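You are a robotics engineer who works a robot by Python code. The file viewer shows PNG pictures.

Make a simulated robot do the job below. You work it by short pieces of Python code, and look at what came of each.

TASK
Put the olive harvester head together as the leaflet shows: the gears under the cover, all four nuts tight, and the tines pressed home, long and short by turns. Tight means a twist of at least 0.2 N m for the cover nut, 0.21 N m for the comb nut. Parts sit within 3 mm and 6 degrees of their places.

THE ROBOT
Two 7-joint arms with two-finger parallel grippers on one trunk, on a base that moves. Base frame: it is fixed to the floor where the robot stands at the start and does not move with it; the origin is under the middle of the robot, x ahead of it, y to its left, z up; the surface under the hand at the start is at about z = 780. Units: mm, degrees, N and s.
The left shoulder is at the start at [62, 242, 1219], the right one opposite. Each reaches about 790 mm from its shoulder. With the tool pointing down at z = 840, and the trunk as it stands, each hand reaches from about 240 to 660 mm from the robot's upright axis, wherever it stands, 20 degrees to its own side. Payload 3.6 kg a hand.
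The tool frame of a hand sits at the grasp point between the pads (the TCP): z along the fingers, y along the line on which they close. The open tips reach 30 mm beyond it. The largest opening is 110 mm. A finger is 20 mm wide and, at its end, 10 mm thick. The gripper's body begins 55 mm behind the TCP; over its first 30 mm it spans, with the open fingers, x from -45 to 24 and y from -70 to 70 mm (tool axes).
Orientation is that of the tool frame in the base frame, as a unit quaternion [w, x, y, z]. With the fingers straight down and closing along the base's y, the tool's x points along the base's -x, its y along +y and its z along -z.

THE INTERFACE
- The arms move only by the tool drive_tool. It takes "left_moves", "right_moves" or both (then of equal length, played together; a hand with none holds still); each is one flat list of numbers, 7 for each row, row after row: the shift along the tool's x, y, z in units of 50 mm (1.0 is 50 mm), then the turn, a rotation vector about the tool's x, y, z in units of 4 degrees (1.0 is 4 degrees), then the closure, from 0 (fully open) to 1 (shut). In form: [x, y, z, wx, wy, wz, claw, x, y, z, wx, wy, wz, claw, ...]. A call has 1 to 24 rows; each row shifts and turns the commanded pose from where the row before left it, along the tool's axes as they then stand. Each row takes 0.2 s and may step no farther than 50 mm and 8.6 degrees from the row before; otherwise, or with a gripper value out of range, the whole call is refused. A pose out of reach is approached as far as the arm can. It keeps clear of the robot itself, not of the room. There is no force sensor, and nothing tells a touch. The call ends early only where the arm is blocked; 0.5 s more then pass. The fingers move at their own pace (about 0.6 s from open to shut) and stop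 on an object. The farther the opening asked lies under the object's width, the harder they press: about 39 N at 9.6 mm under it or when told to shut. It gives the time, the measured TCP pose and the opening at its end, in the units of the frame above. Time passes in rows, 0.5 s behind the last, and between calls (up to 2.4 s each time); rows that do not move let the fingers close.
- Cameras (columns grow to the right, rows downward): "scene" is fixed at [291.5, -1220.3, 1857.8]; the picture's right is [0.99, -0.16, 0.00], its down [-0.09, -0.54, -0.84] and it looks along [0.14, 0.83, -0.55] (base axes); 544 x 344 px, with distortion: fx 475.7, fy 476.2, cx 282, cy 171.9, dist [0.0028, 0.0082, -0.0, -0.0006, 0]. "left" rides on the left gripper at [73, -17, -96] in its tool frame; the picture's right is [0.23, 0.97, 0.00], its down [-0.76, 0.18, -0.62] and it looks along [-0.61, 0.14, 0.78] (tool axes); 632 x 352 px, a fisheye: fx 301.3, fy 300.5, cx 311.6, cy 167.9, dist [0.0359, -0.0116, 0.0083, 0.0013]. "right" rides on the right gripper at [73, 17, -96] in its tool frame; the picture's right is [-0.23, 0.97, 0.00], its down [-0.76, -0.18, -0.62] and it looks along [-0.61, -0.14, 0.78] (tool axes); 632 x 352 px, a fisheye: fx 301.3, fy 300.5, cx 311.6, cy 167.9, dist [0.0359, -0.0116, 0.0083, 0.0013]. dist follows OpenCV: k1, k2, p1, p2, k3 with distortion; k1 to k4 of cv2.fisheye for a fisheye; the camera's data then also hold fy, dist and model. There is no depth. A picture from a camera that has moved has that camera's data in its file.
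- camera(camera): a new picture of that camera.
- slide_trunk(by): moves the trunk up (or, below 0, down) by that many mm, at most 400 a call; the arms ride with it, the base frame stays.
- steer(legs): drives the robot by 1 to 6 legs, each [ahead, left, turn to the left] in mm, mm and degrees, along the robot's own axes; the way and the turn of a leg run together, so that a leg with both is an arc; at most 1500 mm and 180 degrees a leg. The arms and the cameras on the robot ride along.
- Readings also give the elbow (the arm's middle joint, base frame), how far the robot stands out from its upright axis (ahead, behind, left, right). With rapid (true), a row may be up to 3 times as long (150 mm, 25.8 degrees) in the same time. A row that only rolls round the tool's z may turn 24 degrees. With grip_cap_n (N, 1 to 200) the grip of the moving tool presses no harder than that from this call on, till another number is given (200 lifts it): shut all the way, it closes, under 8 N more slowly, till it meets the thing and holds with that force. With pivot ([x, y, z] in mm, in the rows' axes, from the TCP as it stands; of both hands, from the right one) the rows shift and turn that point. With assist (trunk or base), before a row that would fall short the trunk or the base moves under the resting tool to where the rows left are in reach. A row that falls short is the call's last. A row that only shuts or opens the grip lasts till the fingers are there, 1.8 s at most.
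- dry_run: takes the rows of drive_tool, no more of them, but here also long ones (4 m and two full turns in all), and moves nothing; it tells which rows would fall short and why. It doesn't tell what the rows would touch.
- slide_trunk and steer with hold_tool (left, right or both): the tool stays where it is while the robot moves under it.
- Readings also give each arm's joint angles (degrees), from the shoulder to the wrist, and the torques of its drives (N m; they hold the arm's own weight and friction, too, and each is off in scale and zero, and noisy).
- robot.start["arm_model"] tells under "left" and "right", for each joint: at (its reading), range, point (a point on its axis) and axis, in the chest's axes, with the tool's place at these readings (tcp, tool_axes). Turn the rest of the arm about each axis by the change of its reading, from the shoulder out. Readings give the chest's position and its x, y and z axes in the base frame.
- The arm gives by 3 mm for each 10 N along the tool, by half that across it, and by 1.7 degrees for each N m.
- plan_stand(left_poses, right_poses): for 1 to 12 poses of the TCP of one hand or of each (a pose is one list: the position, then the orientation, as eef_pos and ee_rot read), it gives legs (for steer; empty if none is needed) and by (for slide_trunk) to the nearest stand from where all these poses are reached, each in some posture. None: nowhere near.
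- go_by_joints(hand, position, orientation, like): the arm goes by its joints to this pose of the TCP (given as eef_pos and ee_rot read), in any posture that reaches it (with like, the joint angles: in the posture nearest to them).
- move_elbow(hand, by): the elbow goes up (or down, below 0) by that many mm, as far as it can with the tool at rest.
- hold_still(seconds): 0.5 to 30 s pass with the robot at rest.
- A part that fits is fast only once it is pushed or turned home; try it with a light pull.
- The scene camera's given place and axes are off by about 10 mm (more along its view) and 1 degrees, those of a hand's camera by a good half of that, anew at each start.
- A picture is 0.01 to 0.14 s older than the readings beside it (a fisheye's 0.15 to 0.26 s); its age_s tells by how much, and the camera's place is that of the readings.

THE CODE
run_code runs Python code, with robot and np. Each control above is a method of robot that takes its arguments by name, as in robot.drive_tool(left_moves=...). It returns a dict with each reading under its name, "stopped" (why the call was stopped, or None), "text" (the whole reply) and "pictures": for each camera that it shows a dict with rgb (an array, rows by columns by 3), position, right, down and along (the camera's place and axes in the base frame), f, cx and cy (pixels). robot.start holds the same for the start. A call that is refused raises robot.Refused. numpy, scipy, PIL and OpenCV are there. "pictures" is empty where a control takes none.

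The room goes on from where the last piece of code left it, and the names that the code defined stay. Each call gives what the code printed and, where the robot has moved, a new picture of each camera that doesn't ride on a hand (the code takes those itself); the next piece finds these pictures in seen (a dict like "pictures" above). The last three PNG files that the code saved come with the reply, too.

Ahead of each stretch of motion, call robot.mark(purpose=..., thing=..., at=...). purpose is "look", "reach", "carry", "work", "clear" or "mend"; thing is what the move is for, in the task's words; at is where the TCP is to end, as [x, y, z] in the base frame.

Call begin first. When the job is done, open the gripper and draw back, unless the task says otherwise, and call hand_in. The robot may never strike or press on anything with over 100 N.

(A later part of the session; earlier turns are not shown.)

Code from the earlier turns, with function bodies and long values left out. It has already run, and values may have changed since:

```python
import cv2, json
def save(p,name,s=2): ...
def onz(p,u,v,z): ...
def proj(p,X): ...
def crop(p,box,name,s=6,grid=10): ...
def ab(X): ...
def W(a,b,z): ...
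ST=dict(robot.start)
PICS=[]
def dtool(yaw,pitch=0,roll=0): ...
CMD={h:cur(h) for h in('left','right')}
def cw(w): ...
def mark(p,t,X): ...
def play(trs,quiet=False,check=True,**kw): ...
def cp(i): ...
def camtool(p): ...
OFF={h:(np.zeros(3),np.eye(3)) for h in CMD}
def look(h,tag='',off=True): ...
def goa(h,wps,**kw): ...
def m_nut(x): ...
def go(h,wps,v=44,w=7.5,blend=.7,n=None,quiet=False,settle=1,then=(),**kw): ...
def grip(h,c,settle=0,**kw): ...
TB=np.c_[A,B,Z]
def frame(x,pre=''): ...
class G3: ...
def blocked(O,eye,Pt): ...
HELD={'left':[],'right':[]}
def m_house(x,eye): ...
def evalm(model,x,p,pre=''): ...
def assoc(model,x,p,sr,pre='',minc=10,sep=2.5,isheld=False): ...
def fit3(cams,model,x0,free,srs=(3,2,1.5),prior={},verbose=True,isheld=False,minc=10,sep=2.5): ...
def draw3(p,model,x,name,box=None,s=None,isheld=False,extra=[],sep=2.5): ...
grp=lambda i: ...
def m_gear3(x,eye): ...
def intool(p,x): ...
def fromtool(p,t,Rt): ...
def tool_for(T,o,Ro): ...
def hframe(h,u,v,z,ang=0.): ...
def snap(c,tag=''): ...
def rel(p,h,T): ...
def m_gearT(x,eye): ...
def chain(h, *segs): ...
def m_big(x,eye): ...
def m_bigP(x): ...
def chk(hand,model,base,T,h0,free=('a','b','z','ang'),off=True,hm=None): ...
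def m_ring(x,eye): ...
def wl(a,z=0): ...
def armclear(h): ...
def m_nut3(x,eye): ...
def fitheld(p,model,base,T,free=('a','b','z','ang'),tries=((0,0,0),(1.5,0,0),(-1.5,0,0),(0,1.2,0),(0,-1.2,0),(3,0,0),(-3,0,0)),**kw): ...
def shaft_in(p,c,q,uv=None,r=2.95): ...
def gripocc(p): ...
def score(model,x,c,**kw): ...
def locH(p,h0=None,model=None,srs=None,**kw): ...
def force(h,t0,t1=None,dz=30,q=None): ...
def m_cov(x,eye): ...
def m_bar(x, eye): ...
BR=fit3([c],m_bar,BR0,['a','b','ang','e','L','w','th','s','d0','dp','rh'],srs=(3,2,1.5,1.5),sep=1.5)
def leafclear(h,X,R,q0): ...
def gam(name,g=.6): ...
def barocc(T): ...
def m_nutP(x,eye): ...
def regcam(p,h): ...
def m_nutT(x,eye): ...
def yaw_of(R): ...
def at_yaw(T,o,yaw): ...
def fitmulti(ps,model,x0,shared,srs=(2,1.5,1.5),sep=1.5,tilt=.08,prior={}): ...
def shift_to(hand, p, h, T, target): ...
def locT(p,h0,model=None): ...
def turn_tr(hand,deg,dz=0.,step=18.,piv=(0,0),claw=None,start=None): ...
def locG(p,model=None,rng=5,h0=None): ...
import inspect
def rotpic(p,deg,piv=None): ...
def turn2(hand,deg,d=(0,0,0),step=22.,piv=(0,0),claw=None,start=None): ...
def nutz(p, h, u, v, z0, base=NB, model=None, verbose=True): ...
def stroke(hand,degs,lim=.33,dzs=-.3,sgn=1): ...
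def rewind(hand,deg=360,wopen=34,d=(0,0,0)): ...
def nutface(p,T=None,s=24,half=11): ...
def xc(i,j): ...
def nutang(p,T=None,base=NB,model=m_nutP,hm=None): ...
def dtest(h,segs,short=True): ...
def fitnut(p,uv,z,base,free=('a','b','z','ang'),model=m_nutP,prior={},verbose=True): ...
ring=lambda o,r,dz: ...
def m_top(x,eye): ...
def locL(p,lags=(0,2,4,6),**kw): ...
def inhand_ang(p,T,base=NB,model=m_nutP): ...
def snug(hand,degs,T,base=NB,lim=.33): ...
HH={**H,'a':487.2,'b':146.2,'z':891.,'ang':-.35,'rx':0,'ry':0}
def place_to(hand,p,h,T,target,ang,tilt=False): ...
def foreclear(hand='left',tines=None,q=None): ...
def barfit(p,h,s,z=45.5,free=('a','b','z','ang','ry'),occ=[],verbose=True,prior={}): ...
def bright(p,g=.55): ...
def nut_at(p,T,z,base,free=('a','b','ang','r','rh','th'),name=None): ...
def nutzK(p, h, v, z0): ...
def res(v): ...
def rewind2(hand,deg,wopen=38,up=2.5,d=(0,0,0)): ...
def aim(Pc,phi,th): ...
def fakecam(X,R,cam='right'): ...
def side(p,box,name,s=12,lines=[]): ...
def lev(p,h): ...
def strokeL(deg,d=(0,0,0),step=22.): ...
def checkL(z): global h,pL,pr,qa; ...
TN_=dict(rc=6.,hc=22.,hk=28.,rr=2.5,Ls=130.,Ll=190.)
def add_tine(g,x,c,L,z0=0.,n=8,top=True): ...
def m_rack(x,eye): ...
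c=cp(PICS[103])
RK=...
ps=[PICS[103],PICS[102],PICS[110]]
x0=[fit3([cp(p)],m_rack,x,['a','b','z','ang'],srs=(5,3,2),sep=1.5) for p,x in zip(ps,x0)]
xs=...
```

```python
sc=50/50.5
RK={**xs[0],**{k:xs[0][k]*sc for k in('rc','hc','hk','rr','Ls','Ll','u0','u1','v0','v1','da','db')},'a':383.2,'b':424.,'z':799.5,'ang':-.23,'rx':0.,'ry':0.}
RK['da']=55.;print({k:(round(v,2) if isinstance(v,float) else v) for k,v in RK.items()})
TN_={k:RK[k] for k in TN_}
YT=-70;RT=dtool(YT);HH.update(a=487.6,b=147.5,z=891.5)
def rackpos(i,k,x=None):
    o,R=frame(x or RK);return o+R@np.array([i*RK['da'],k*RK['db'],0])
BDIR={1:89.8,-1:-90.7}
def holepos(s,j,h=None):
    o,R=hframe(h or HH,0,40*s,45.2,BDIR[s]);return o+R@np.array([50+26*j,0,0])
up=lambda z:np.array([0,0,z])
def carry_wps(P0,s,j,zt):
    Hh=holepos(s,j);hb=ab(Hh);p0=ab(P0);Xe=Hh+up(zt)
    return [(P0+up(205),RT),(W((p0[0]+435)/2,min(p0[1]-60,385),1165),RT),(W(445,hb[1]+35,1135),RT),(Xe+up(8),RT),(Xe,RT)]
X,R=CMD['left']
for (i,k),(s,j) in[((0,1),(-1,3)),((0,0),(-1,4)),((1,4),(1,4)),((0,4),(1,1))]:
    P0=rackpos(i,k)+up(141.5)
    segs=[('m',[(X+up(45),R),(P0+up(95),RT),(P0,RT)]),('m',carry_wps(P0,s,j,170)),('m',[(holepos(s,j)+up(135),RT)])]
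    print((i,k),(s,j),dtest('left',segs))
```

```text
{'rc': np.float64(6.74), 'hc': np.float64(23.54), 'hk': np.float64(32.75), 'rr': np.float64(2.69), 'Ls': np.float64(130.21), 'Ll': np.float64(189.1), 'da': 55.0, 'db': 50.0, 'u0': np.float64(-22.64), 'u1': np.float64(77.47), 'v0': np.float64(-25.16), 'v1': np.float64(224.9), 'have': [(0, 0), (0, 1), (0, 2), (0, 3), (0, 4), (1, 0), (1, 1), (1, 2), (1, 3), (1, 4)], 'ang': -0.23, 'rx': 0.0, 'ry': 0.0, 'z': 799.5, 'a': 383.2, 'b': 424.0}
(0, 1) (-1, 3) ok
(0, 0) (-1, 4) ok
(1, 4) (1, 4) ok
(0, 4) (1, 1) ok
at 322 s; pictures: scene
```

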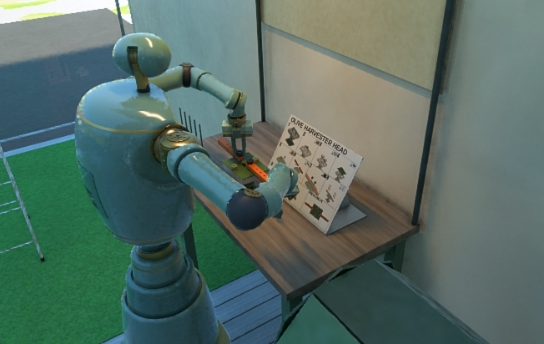

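```python
X,R=CMD['left'];OFF['left']=(np.zeros(3),np.eye(3));P0=rackpos(0,1)+up(141.5)
segL=[('g',cw(40)),('m',[(X+up(48),R,cw(40)),(W(440,330,1046),dtool(-88),cw(26)),(P0+up(96),RT,cw(26))],dict(v=44,w=8)),('s',2)]
mark('reach','short tine',P0)
play({'left':chain('left',*segL)});HELD['left']=[]
pL=look('left');save(pL,'a.png',2)
def locR(p,x0=None,rng=5):
    c=cp(p);x={**RK,**({k:x0[k] for k in('a','b','z')} if x0 else {})}
    img=cv2.GaussianBlur(p['rgb'].astype(np.float32),(0,0),1.);gx=cv2.Sobel(img,-1,1,0)/8;gy=cv2.Sobel(img,-1,0,1)/8
    Pw,Tw,idx,g,Pl,eye=evalm(m_rack,x,c);ok,e,n,vis,uv=assoc(m_rack,x,c,1.5,sep=0);Pw=Pw[vis];Tw=Tw[vis]
    t=proj(c,Pw+.1*Tw)-proj(c,Pw);t/=np.linalg.norm(t,axis=1)[:,None];n=np.c_[t[:,1],-t[:,0]]
    D=np.array([W(da,db,dz) for da in np.arange(-rng,rng+.1,.5) for db in np.arange(-rng,rng+.1,.5) for dz in np.arange(-4,4.1,1.)])
    U=proj(c,Pw[None]+D[:,None]).astype(np.float32)
    G=cv2.remap(gx,U[...,0],U[...,1],cv2.INTER_LINEAR)*n[None,:,0,None]+cv2.remap(gy,U[...,0],U[...,1],cv2.INTER_LINEAR)*n[None,:,1,None]
    s_=np.sqrt(np.minimum(np.linalg.norm(G,axis=2),20)).mean(1);best=None;used=[]
    for k in np.argsort(-s_)[:60]:
        if any(np.linalg.norm(D[k]-u)<1.6 for u in used):continue
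        used.append(D[k]);d=ab(D[k]);y={**x,'a':x['a']+d[0],'b':x['b']+d[1],'z':x['z']+d[2]}
        y=fit3([c],m_rack,y,['a','b','z','ang','rx','ry'],srs=(2,1.5),sep=1.5,prior={'rx':.1,'ry':.1,'ang':.3},verbose=False);s=score(m_rack,y,c)
        if best is None or s[0]>best[0][0]:best=(s,y)
        if len(used)>=2:break
    y=best[1];print('rack',' '.join(f'{k}={y[k]:.2f}' for k in('a','b','z','ang','rx','ry')),'inl',int(best[0][0]),int(best[0][1]));return y
rk=locR(pL);draw3(cp(pL),m_rack,rk,'b.png')
```

```text
left t 325.6 ab [ 384.61  474.53 1033.6 ] yaw -70.4 err [ 1.21  0.53 -3.4 ] [ 0.08 -0.08 -0.4 ] w 26.2 
   q [105.7, 93.1, -97.6, 137.1, 126.6, -111.2, 10.5] tq [4.45, -2.55, 5.73, -0.36, -0.05, -0.13, -0.11] elb [ 158.17  654.76 1214.  ] chest z 1221.3
   roll room [[180.0, -160.0]]
pic 146 left act [ 383.75  473.64 1033.76] off [ 0.35 -0.36 -3.24] [ 0.16 -0.2  -0.44] rd-cam [ 0.86  0.89 -0.16]
rack a=383.01 b=421.16 z=799.82 ang=-0.34 rx=-0.03 ry=0.04 inl 143 217
at 326 s; pictures: scene, a.png, b.png
```

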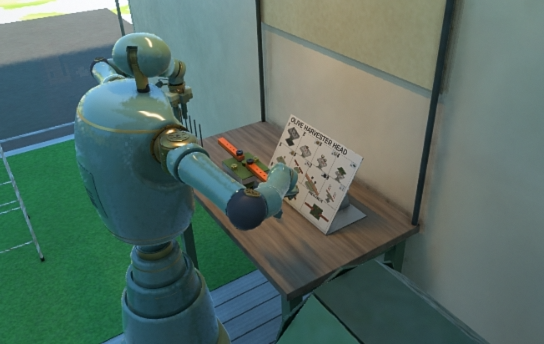

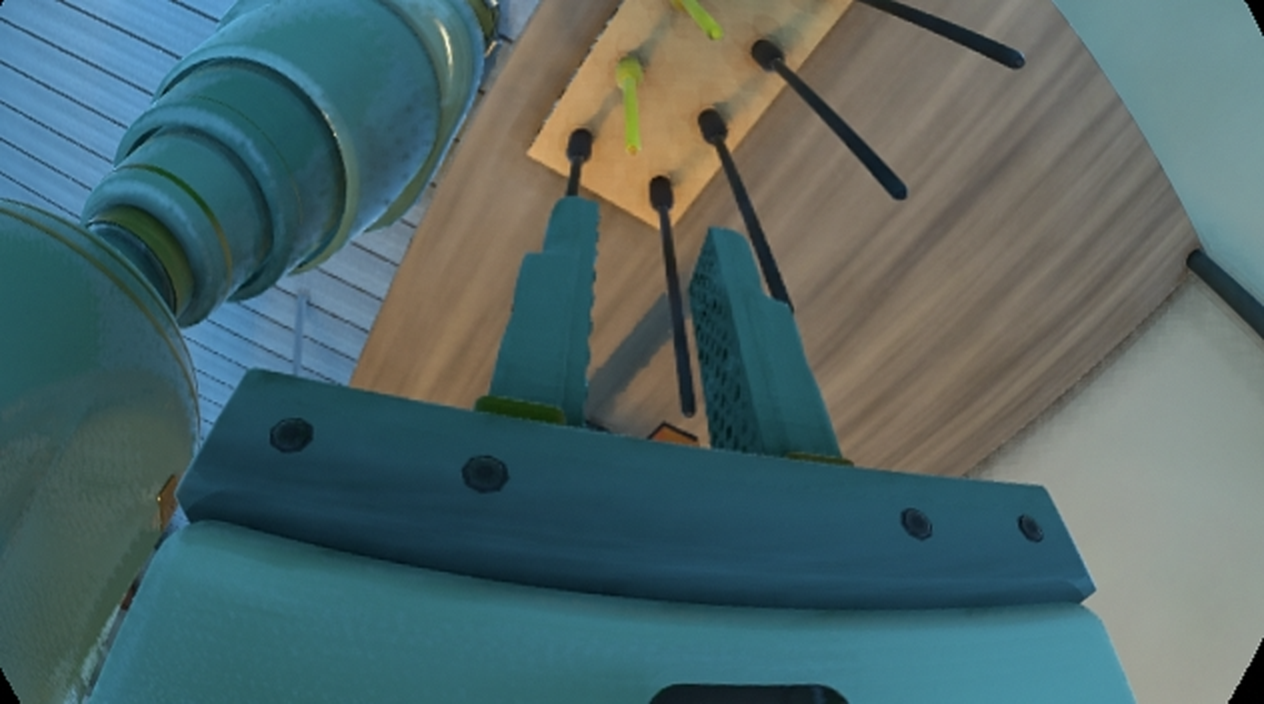

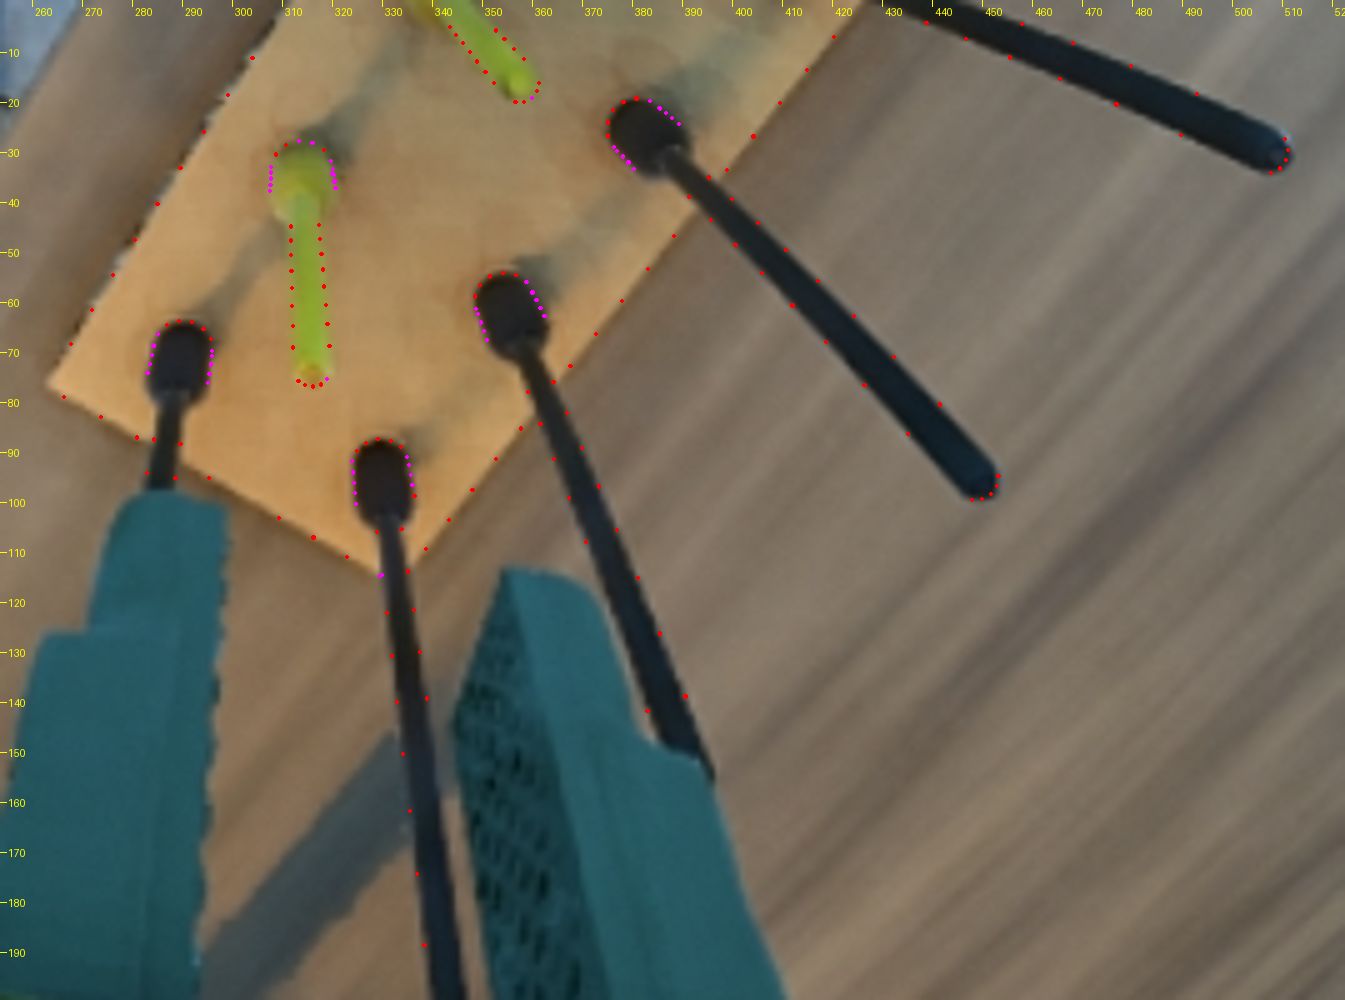

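```python
GY=np.array([0,.58,0])
def pickpos(rk,i,k,dz=141.5): return rackpos(i,k,rk)-RT@GY+up(dz)
def tine_in_tool(p,rk,i,k,zs=(0,115)):
    X,R=camtool(p);o,Ro=frame(rk);P=rackpos(i,k,rk);out=[R.T@(P+Ro@up(z)-X) for z in zs];print('collar base in tool',out[0],'rod at the pads',out[1]);return out
goa('left',[(pickpos(rk,0,1,146.),RT,cw(22))],v=34,settle=1)
pL=look('left');rk=locR(pL,rk,rng=3);tine_in_tool(pL,rk,0,1);save(pL,'a.png',2)
```

```text
left t 326.9 ab [384.48 472.06 948.7 ] yaw -69.9 err [ 2.07  0.75 -0.33] [ 0.4  -0.13 -0.33] w 22.3 
   q [94.3, 90.2, -106.4, 134.9, 103.5, -91.7, 4.4] tq [5.14, 0.6, 5.46, 0.97, -0.05, -0.11, -0.21] elb [ 174.01  656.01 1212.1 ] chest z 1221.3
   roll room [[170.0, -160.0]]
pic 147 left act [382.96 471.2  947.76] off [ 0.55 -0.12 -1.27] [ 0.36 -0.18 -0.23] rd-cam [1.52 0.86 0.94]
rack a=381.87 b=423.35 z=800.45 ang=-0.27 rx=-0.06 ry=-0.03 inl 144 202
collar base in tool [  1.81  -0.18 147.38] rod at the pads [ 2.33 -0.1  32.37]
at 327 s; pictures: scene, a.png
```

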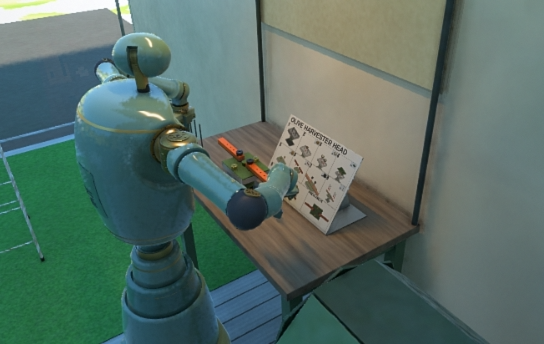

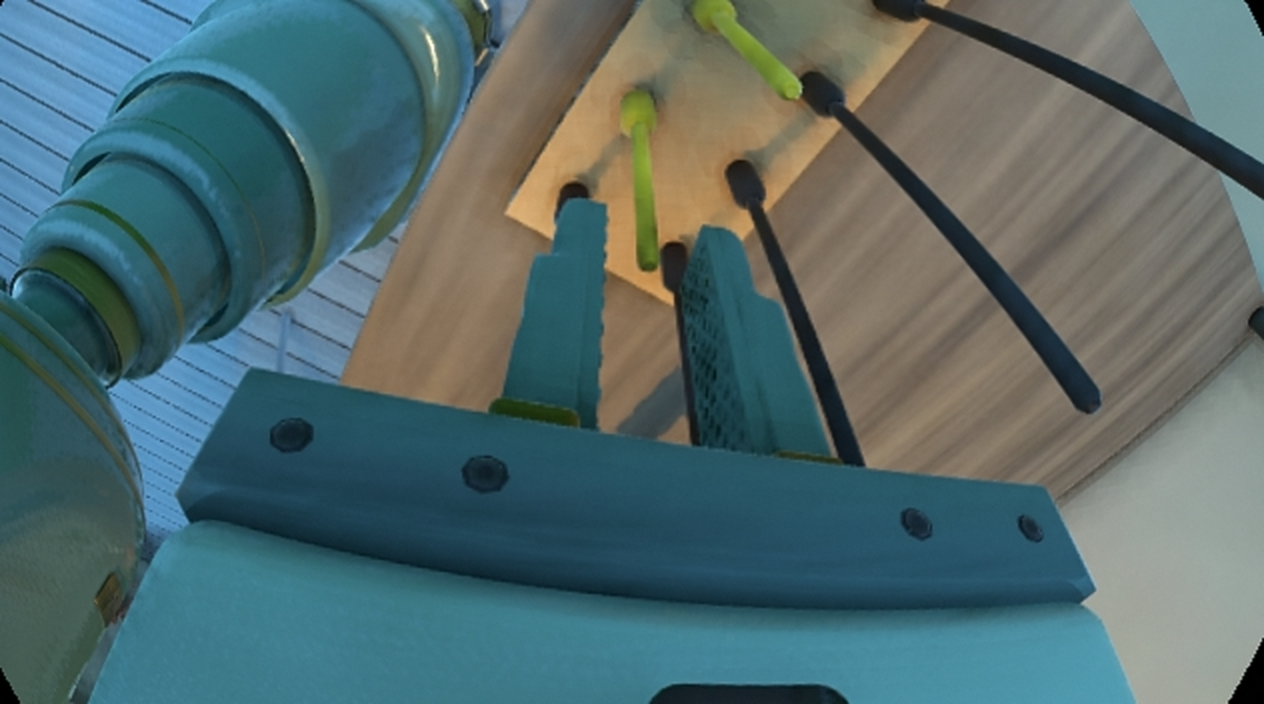

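```python
goa('left',[(pickpos(rk,0,1,141.5),RT,cw(14))],n=2,settle=0,then=(1.0,))
pL=look('left');rk2=locR(pL,rk,rng=3);tb=tine_in_tool(pL,rk2,0,1);save(pL,'a.png',2)
def m_tine(x,eye):
    g=G3(eye);add_tine(g,x,np.zeros(2),x['L'],n=14,top=False);return g
crop(pL,(295,35,350,125),'b.png',10,10)
```

```text
left t 328.2 ab [383.31 473.36 941.  ] yaw -69.8 err [ 2.3   0.09 -2.17] [ 0.21  0.15 -0.01] w 3.8 
   q [93.5, 90.3, -106.8, 134.1, 102.9, -90.3, 3.0] tq [5.14, -0.61, 5.4, 0.97, 0.01, -0.13, -0.14] elb [ 170.41  656.55 1210.8 ] chest z 1221.3
   roll room [[170.0, -170.0]]
pic 148 left act [383.2  473.07 941.29] off [ 2.18 -0.2  -1.88] [ 0.17  0.12 -0.01] rd-cam [ 0.12  0.29 -0.29]
rack a=382.63 b=422.37 z=800.02 ang=-0.24 rx=-0.02 ry=0.03 inl 138 201
collar base in tool [ -0.36   0.28 141.29] rod at the pads [-0.49 -0.35 26.29]
at 328 s; pictures: scene, a.png, b.png
```

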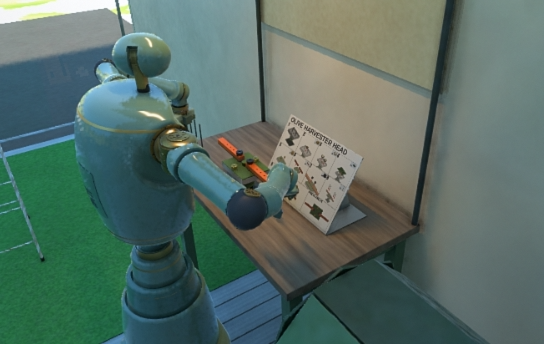

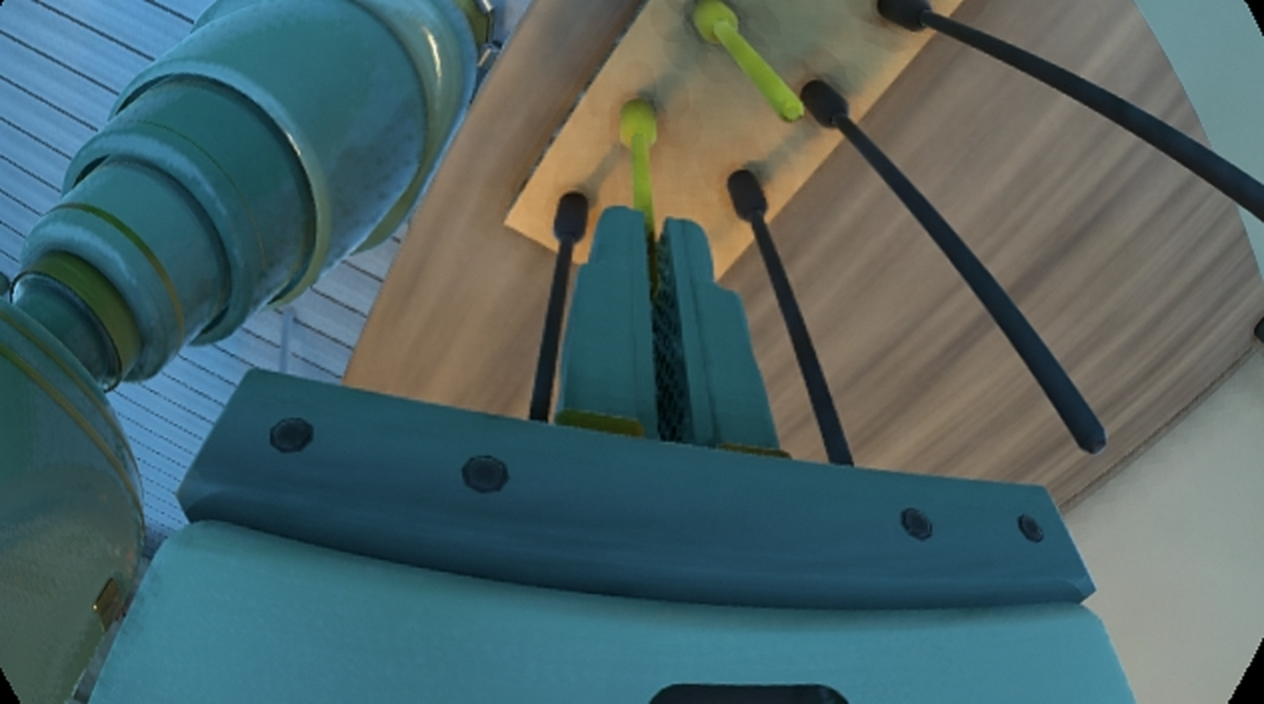

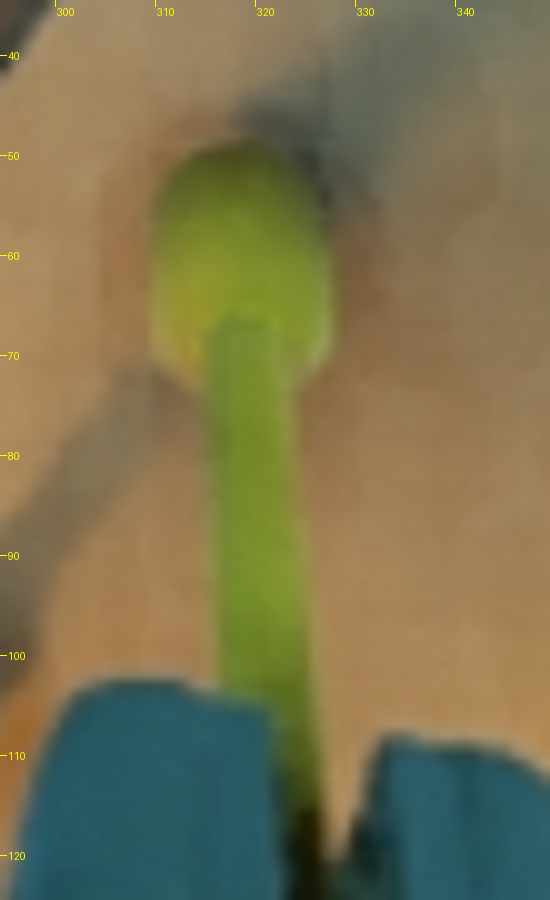

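```python
TT=(tb[0],np.array([[-1.,0,0],[0,1,0],[0,0,-1]]))
def carry(P0,s,j,zt):
    Hh=holepos(s,j);hb=ab(Hh);p0=ab(P0);Xe=Hh+up(zt)-RT@GY
    wps=[(P0+up(24),RT,None,16),(P0+up(216),RT),(W(max(p0[0],405),min(p0[1]-70,380),1168),RT)]
    if hb[1]<300: wps+=[(W(448,hb[1]+45,1132),RT)]
    wps+=[(Xe+up(7),RT),(Xe,RT,None,20)]
    return chain('left',('m',wps,dict(v=46,blend=.6)),('s',2))
OFF['left']=(np.zeros(3),np.eye(3))
tr=carry(CMD['left'][0],-1,3,141.3+28)
for t in tr: print(ab(t[0]).round(1))
mark('carry','short tine',holepos(-1,3)+up(141.3))
play({'left':tr})
pL=look('left');save(pL,'a.png',2);pR=snap('right');side(pR,(270,130,400,240),'b.png',8);foreclear(tines=[(487,263,1127),(487,341,1127)])
```

```text
[381.  473.3 952. ]
[381.  473.3 973.7]
[ 381.   473.3 1010.6]
[ 381.   473.3 1054.1]
[ 381.   473.1 1097.8]
[ 382.1  469.  1137.8]
[ 388.2  445.2 1159.4]
[ 398.2  405.1 1165.1]
[ 406.6  362.4 1165.4]
[ 412.3  319.1 1161.8]
[ 417.6  275.7 1157.4]
[ 422.9  232.4 1153. ]
[ 428.1  189.  1148.7]
[ 433.4  145.6 1144.3]
[ 438.6  102.2 1139.9]
[ 444.5   59.2 1135.2]
[ 456.6   19.7 1127.6]
[ 475.9   -9.8 1114.6]
[ 484.5  -20.7 1106. ]
[ 484.5  -20.7 1106. ]
[ 484.5  -20.7 1106. ]
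left t 332.5 ab [ 484.61  -21.28 1103.1 ] yaw -70.3 err [ 0.14 -0.6  -2.9 ] [-0.08  0.08 -0.3 ] w 4.3 
   q [107.5, -8.6, -88.8, 77.3, 137.2, -112.4, 53.3] tq [13.3, 1.49, 7.02, -1.13, -0.09, -0.06, -0.2] elb [ 442.6   262.49 1282.4 ] chest z 1223.9
   roll room [[260.0, -150.0]]
pic 149 left act [ 483.28  -20.47 1104.02] off [-1.18  0.2  -1.98] [ 0.09 -0.02 -0.29] rd-cam [ 1.33 -0.81 -0.92]
elbow [ 439.66  263.11 1279.59] wrist [ 484.28  -22.48 1294.49] axis to tine tips [160. 178.]
at 333 s; pictures: scene, a.png, b.png
```

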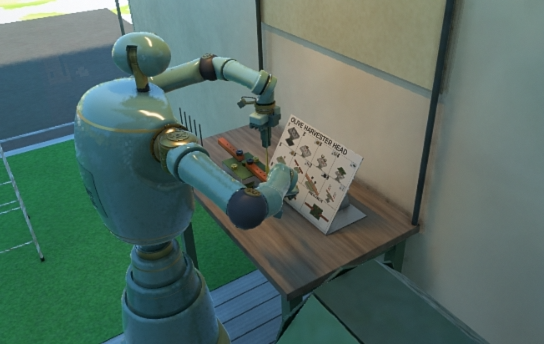

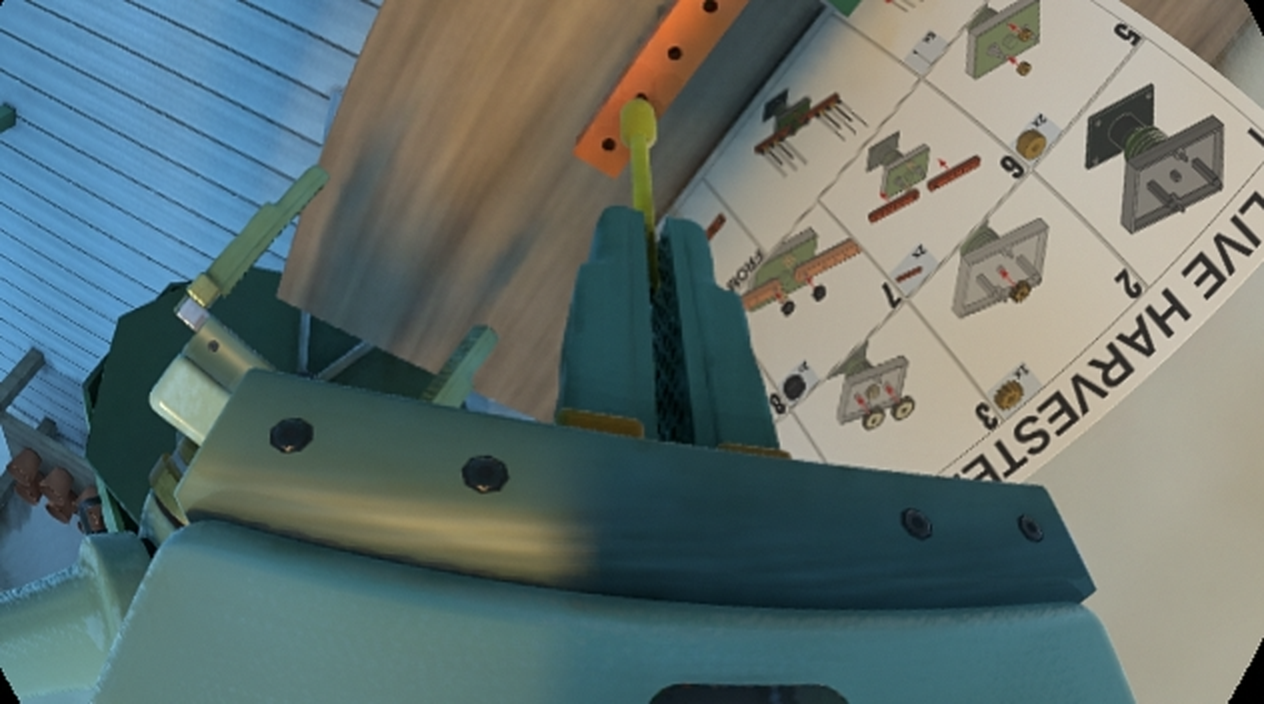

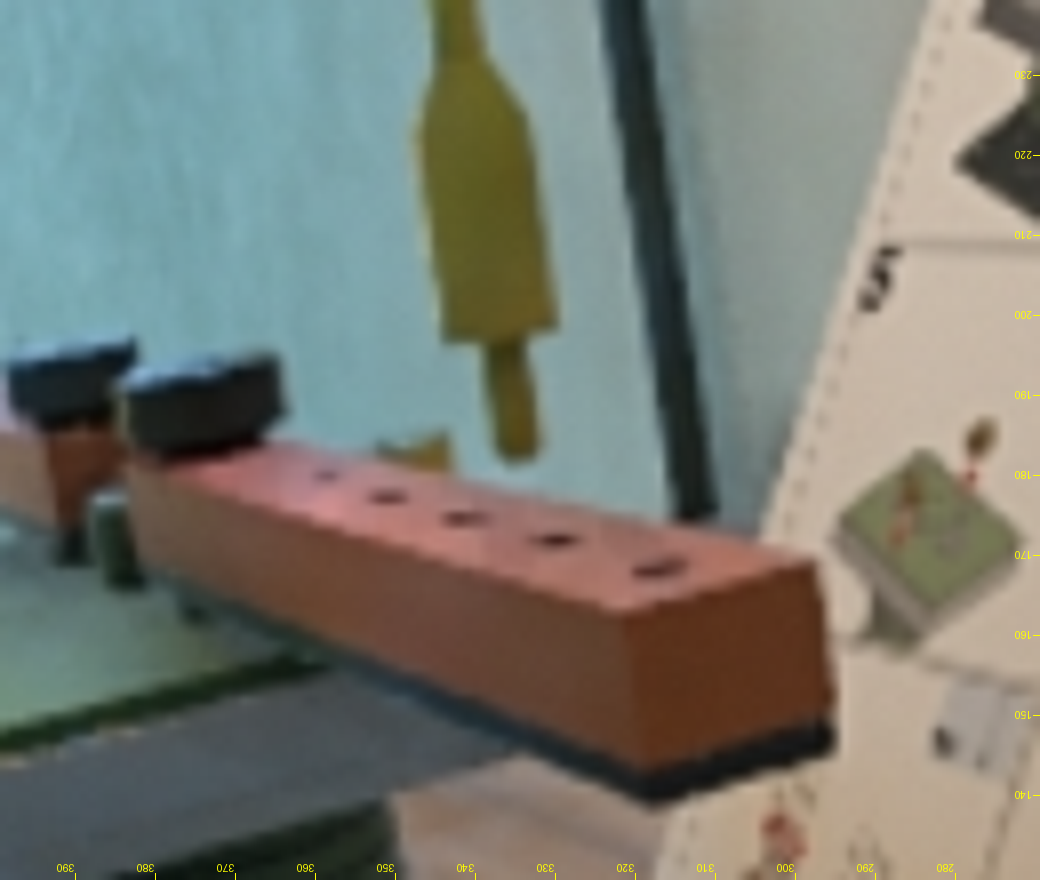

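```python
SEAT={1:{},-1:{}}
TN_['lp']=15.;TN_['rp']=2.75
def m_barT(x,eye):
    g=G3(eye);e,L,w,t=x['e'],x['L'],x['w']/2,x['th'];c=((L-e)/2,0);u=(L+e)/2
    g.rect([*c,0],u,w,44,5,.97);g.rect([*c,-t],u,w,30,4,.95);g.box(c,u,w,-t,0)
    for i in(L,-e):
        for j in(w,-w): g.seg([i,j,0],[i,j,-t+3],3,.6)
    g.cyl((0,0),13.8,0,15.5,0)
    for k in range(5):
        c_=np.array([x['d0']+k*x['dp'],0])
        if k in x['tines']: add_tine(g,TN_,c_,x['tines'][k],z0=x.get('gap',0.),n=5,top=False)
        else: g.ring([*c_,0],x['rh'],12)
    for o in x.get('occ',[]): g.O.append(o)
    return g
def m_tine(x,eye):
    g=G3(eye);add_tine(g,x,np.zeros(2),x['L'],n=14,top=False)
    if x.get('peg'): g.sil((0,0),x['rp'],-x['lp']+2,-1,4);g.ring([0,0,-x['lp']],x['rp']-.9,10);g.cyl((0,0),x['rp'],-x['lp']+.6,0,-.9)
    return g
def search(model,x,c,rng=(5,5,4),st=(.5,.5,1.),isheld=False,top=3):
    img=cv2.GaussianBlur(c['rgb'].astype(np.float32),(0,0),1.);gx=cv2.Sobel(img,-1,1,0)/8;gy=cv2.Sobel(img,-1,0,1)/8
    Pw,Tw,idx,g,Pl,eye=evalm(model,x,c);ok,e,n,vis,uv=assoc(model,x,c,1.5,sep=0,isheld=isheld);Pw=Pw[vis];Tw=Tw[vis]
    t=proj(c,Pw+.1*Tw)-proj(c,Pw);t/=np.linalg.norm(t,axis=1)[:,None];n=np.c_[t[:,1],-t[:,0]]
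    A=[np.arange(-r,r+.01,s) for r,s in zip(rng,st)];Dab=np.stack(np.meshgrid(*A,indexing='ij'),-1).reshape(-1,3);D=Dab@TB.T
    U=proj(c,Pw[None]+D[:,None]).astype(np.float32)
    G=cv2.remap(gx,U[...,0],U[...,1],cv2.INTER_LINEAR)*n[None,:,0,None]+cv2.remap(gy,U[...,0],U[...,1],cv2.INTER_LINEAR)*n[None,:,1,None]
    s_=np.sqrt(np.minimum(np.linalg.norm(G,axis=2),20)).mean(1);used=[]
    for k in np.argsort(-s_)[:150]:
        if any(np.linalg.norm(Dab[k]-u)<2 for u in used):continue
        used.append(Dab[k])
        if len(used)>=top:break
    return [{**x,'a':x['a']+d[0],'b':x['b']+d[1],'z':x['z']+d[2]} for d in used]
def gscore(model,x,c,**kw):
    ok,e,n,vis,uv=assoc(model,x,c,1.5,sep=0,**kw);return np.exp(-(np.abs(((uv[ok]-e)*n).sum(1))/.35)**2).sum(),vis.sum()
def locB(p,s,x0=None,rng=(5,5,4),st=(.5,.5,1.),free=('a','b','z','ang'),prior={'ang':.5},quiet=False):
    c=cp(p);o=ab(hframe(HH,0,40*s,45.2)[0]);x={**BR,'a':o[0],'b':o[1],'z':o[2],'ang':HH['ang']+BDIR[s],'rx':0.,'ry':0.}
    if x0: x.update({k:x0[k] for k in('a','b','z','ang','rx','ry')})
    x['tines']=dict(SEAT[s]);best=None
    for y in search(m_barT,x,c,rng,st):
        y=fit3([c],m_barT,y,list(free),srs=(2,1.5),sep=1.2,prior=prior,verbose=False);sc=gscore(m_barT,y,c)
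        if best is None or sc[0]>best[0][0]:best=(sc,y)
    y=best[1]
    if not quiet:print(p['cam'],'bar',' '.join(f'{k}={y[k]:.2f}' for k in('a','b','z','ang','rx','ry')),'score %.0f/%d'%best[0])
    return y
def tineocc(T): return [('c',T[0][:2].copy(),8.,T[0][2]-33,T[0][2]+1),('c',T[0][:2].copy(),3.8,0.,T[0][2]+15)]
HELD['left']=tineocc(TT);pL['held']=list(HELD['left'])
bL=locB(pL,-1);bR=locB(pR,-1,rng=(6,8,4),st=(.75,1.,.8),free=('a','b','z','ang','rx','ry'),prior={'ang':.5,'rx':.4,'ry':.4})
draw3(cp(pL),m_barT,bL,'a.png',box=(275,0,385,100),s=9,sep=1.2);draw3(cp(pR),m_barT,bR,'b.png',box=(285,130,400,215),s=9,sep=1.2)
```

```text
left bar a=487.99 b=108.01 z=937.90 ang=-90.98 rx=0.00 ry=0.00 score 66/91
right bar a=492.60 b=115.04 z=937.82 ang=-91.46 rx=0.43 ry=-0.09 score 109/189
at 333 s; pictures: a.png, b.png
```

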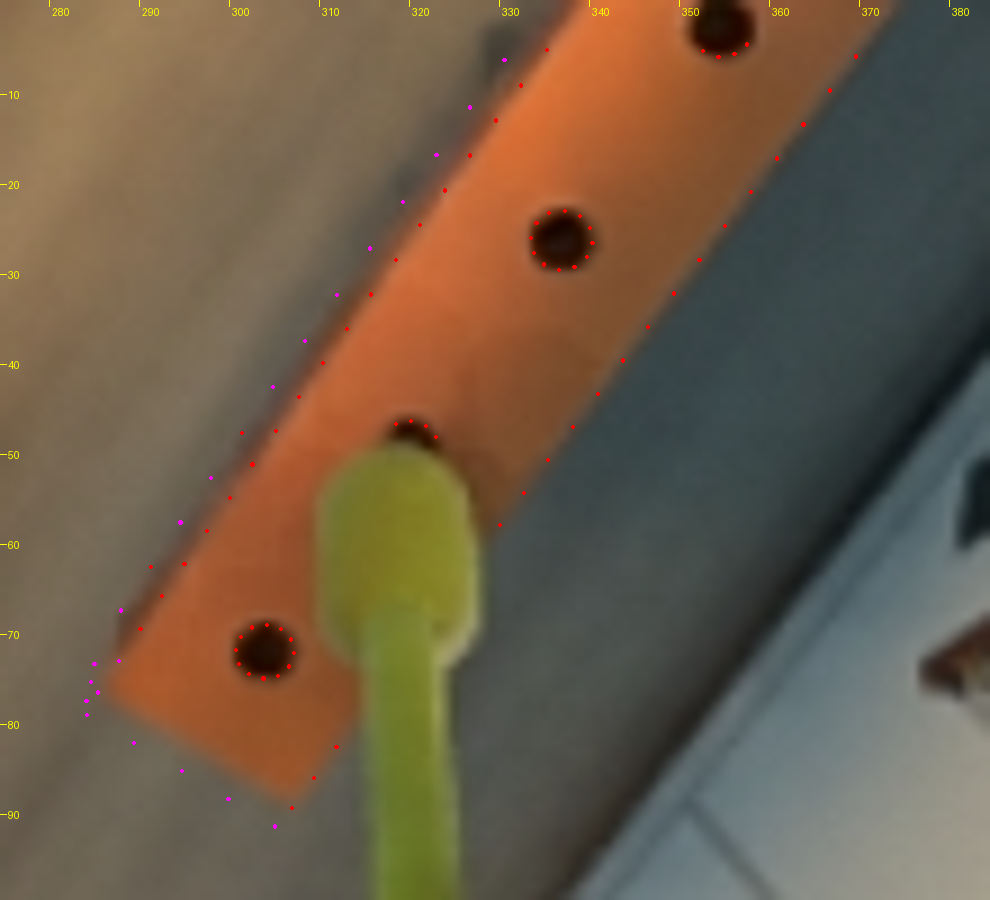

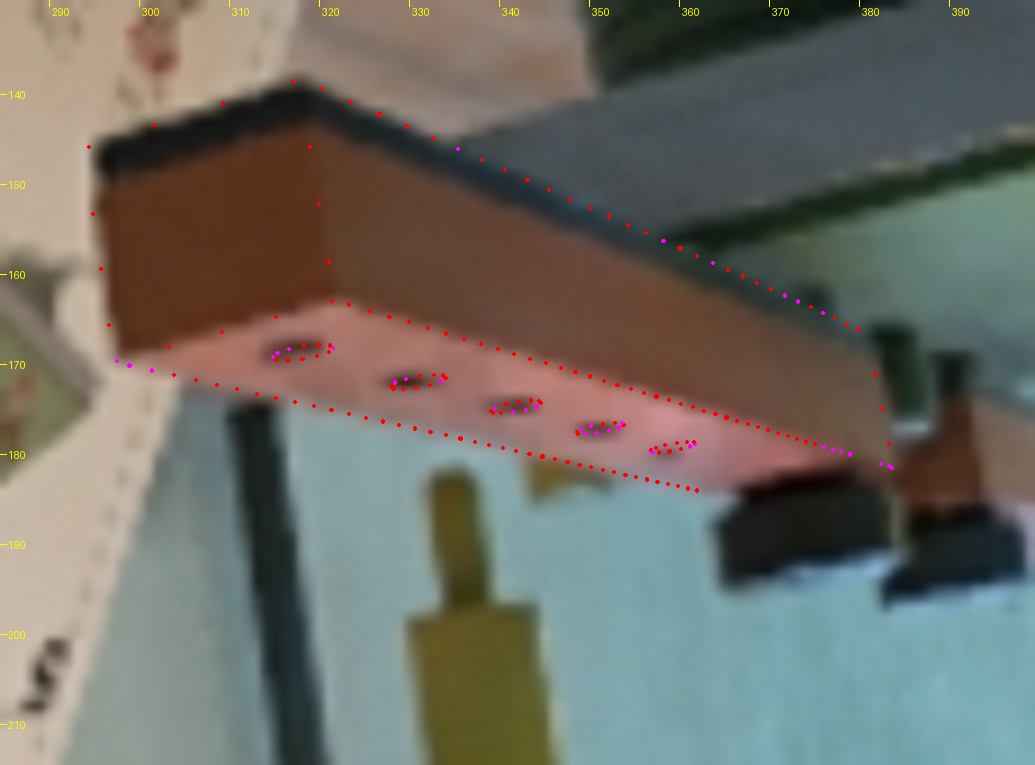

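```python
x=fit3([cp(pL)],m_barT,{**bL,'L':168.3},['a','b','z','ang','L','w'],srs=(2,1.5),sep=1.2)
BR['L']=168.2
bL=locB(pL,-1);FR=dict(free=('a','b','z','ang','rx','ry'),prior={'ang':.5,'rx':.4,'ry':.4})
bR=locB(pR,-1,x0=bR,rng=(4,6,3),st=(.5,1.,.6),**FR)
def tobar(p,bp,bref):
    # the picture's camera, moved so that its bar fit coincides with bref
    c=dict(cp(p));o,R=frame(bp);o2,R2=frame(bref);Q=R2@R.T
    c['position']=o2+Q@(np.array(c['position'])-o)
    for k in('right','down','along'):c[k]=Q@np.array(c[k])
    return c
def inbar(q,b,j):
    o,R=frame(b);ot,Rt=frame(q);f=lambda P:R.T@(P-o)-[50+26*j,0,0];base=f(ot);tip=f(ot-Rt[:,2]*TN_['lp'])
    print('collar base',base,'peg tip',tip,'tilt',np.degrees((R.T@Rt[:,2])[:2]));return tip
def tine_own(p,T,L,zfix=True):
    # in-hand fit with the collar's depth kept
    c=cp(p);X,R=camtool(p);x0={**TN_,'L':min(L,T[0][2]-20),**fromtool(c,*T)};best=None
    for y in search(m_tine,x0,c,(3,3,0),(.5,.5,1),isheld=True,top=2)+[x0]:
        y={**y,'z':x0['z']}
        y=fit3([c],m_tine,y,['a','b','rx','ry'],srs=(2,1.5),sep=0,isheld=True,prior={'rx':.5,'ry':.5},verbose=False);sc=gscore(m_tine,y,c,isheld=True)
        if best is None or sc[0]>best[0][0]:best=(sc,y)
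    y=best[1];T2=intool(c,y);print('tine in tool',T2[0],'lean',np.degrees(-T2[1][:2,2]),'score %.0f/%d'%best[0]);return y,T2
def tine_both(pL,bL,pR,bR,q0):
    cR=tobar(pR,bR,bL);q=search(m_tine,{**q0,'peg':1},cR,(3,0,3),(.4,1,.4),top=1)[0]
    q=fit3([cR],m_tine,q,['a','z'],srs=(2,1.5),sep=0,verbose=False)
    return fit3([cp(pL),cR],m_tine,{**q0,'peg':1,'z':q['z'],'a':(q['a']+q0['a'])/2},['a','b','z','rx','ry'],srs=(3,2,1.5),sep=0,isheld=True),cR
q1,T1=tine_own(pL,TT,130);inbar(q1,bL,3)
q2,cR=tine_both(pL,bL,pR,bR,q1);inbar(q2,bL,3);print(intool(cp(pL),q2)[0])
q3=fit3([cp(pL),cR],m_tine,q2,['a','b','z','rx','ry','lp','rp','rc','rr'],srs=(1.5,),sep=0,isheld=True)
draw3(cp(pL),m_tine,q2,'a.png',box=(295,35,350,125),s=10,isheld=True,sep=0);draw3(cR,m_tine,q2,'b.png',box=(310,160,370,250),s=10,isheld=True,sep=0)
```

```text
a=487.98(0.22) b=107.95(0.16) z=937.61(0.73) ang=-90.95(0.09) L=167.01(0.21) w=24.12(0.12) n 73 mad 0.06
left bar a=487.96 b=108.01 z=937.93 ang=-90.97 rx=0.00 ry=0.00 score 65/91
right bar a=491.85 b=113.30 z=938.18 ang=-91.24 rx=0.46 ry=0.02 score 110/189
tine in tool [ -0.23   0.21 141.28] lean [-3.7   1.06] score 22/41
collar base [ 0.46 -2.17 24.8 ] peg tip [ 1.25 -1.57  9.83] tilt [-2.99 -2.31]
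a=483.55(0.10) b=-20.25(0.17) z=963.70(0.11) rx=-0.26(0.18) ry=1.21(0.38) n 68 mad 0.21
collar base [ 0.32 -2.24 25.76] peg tip [ 0.05 -2.42 10.77] tilt [1.04 0.68]
[ -0.08   0.19 140.32]
a=483.54(0.08) b=-20.27(0.13) z=963.76(0.13) rx=-0.38(0.15) ry=1.29(0.40) lp=15.23(0.23) rp=2.64(0.12) rc=6.84(0.08) rr=2.93(0.06) n 68 mad 0.14
at 333 s; pictures: a.png, b.png
```

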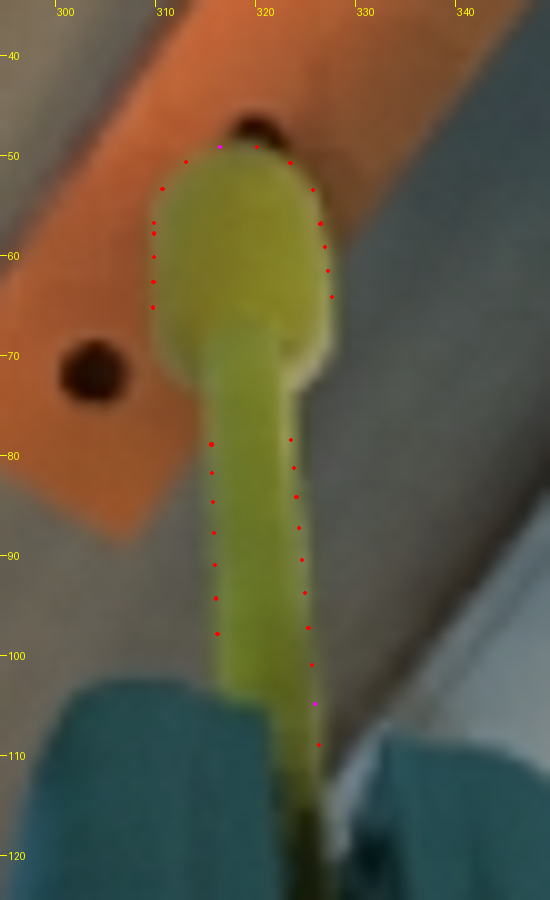

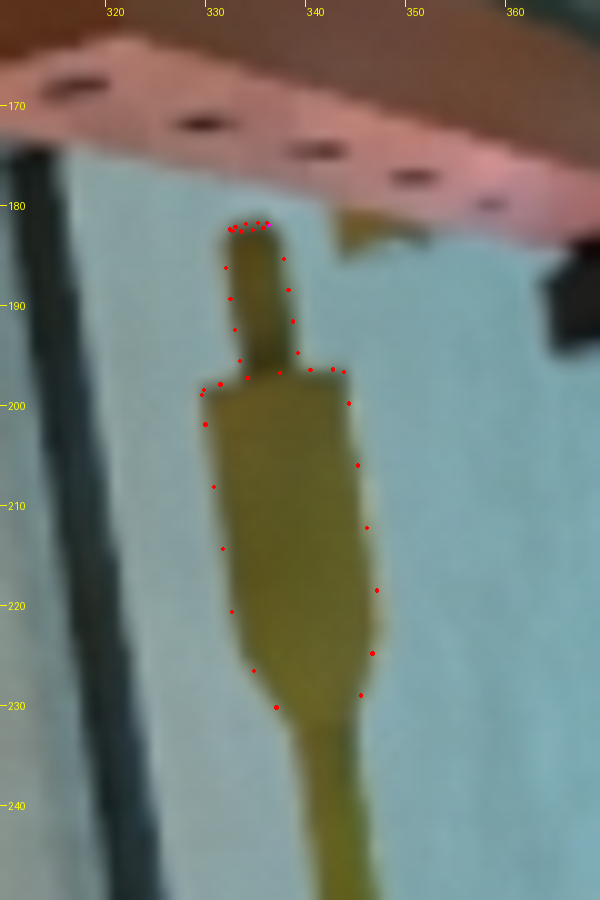

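```python
BR['L']=167.5;TN_.update(lp=15.1,rp=2.64,rc=6.8,rr=2.85)
def tine_own(p,T,L):
    c=cp(p);x0={**TN_,'L':min(L,T[0][2]-20),**fromtool(c,*T)};best=None
    for y in search(m_tine,x0,c,(3,3,0),(.5,.5,1),isheld=True,top=2)+[x0]:
        y=fit3([c],m_tine,{**y,'z':x0['z']},['a','b','rx','ry'],srs=(2,1.5),sep=0,isheld=True,prior={'rx':.08,'ry':.08},verbose=False);sc=gscore(m_tine,y,c,isheld=True)
        if best is None or sc[0]>best[0][0]:best=(sc,y)
    y=best[1];T2=intool(c,y);print('tine in tool',T2[0],'lean',np.degrees(-T2[1][:2,2]),'score %.0f/%d'%best[0]);return y,T2
def move_tip(b,tip,z):
    # commanded position that puts the peg's tip over the hole at height z
    return CMD['left'][0]+frame(b)[1]@np.array([-tip[0],-tip[1],z-tip[2]])
def measure(s,j,L,both=False,pic=False):
    global pL,bL,pR,bR,q1,q2,TT
    pL=look('left');bL=locB(pL,s);q1,T1=tine_own(pL,TT,L);tip=inbar(q1,bL,j)
    if both:
        pR=snap('right');bR=locB(pR,s,x0=bR,rng=(2,3,2),st=(.5,1.,.5),**FR);q2,cR=tine_both(pL,bL,pR,bR,q1);inbar(q2,bL,j)
        if pic: side(pR,(295,150,385,240),'b.png',10)
    if pic: draw3(cp(pL),m_barT,bL,'a.png',box=(270,0,385,110),s=8,sep=1.2)
    return tip
q1,T1=tine_own(pL,TT,130);tip=inbar(q1,bL,3)
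go('left',[(move_tip(bL,tip,2.0),RT)],n=3,settle=1)
t0L=np.array(ST['left_joint torques'])
tip=measure(-1,3,130,True,True)
```

```text
tine in tool [ -0.25   0.28 141.28] lean [-0.01 -0.01] score 22/35
collar base [ 0.45 -2.1  24.8 ] peg tip [ 0.43 -2.09  9.7 ] tilt [ 0.08 -0.01]
left t 333.6 ab [ 486.84  -22.41 1095.4 ] yaw -70.3 err [ 0.28 -2.12 -2.9 ] [ 0.08  0.08 -0.3 ] w 4.3 
   q [106.4, -8.6, -89.2, 77.2, 136.1, -111.9, 52.8] tq [14.13, 1.21, 6.74, -1.24, -0.01, -0.12, -0.14] elb [ 442.14  265.56 1272.5 ] chest z 1223.9
   roll room [[260.0, -150.0]]
pic 151 left act [ 486.04  -21.76 1096.11] off [-0.53 -1.48 -2.2 ] [ 0.15  0.05 -0.45] rd-cam [ 0.8  -0.64 -0.71]
left bar a=488.33 b=106.49 z=937.96 ang=-91.08 rx=0.00 ry=0.00 score 61/87
tine in tool [  1.11  -0.19 141.29] lean [-0.01 -0.04] score 23/36
collar base [-1.05 -0.55 16.85] peg tip [-1.09 -0.57  1.75] tilt [0.12 0.08]
right bar a=491.08 b=112.35 z=938.30 ang=-90.87 rx=0.42 ry=0.19 score 95/189
a=486.39(0.10) b=-21.69(0.13) z=955.71(0.14) rx=-0.18(0.15) ry=0.76(0.35) n 71 mad 0.22
collar base [ 0.19  0.48 17.74] peg tip [0.02 0.37 2.65] tilt [0.64 0.44]
at 334 s; pictures: scene, b.png, a.png
```

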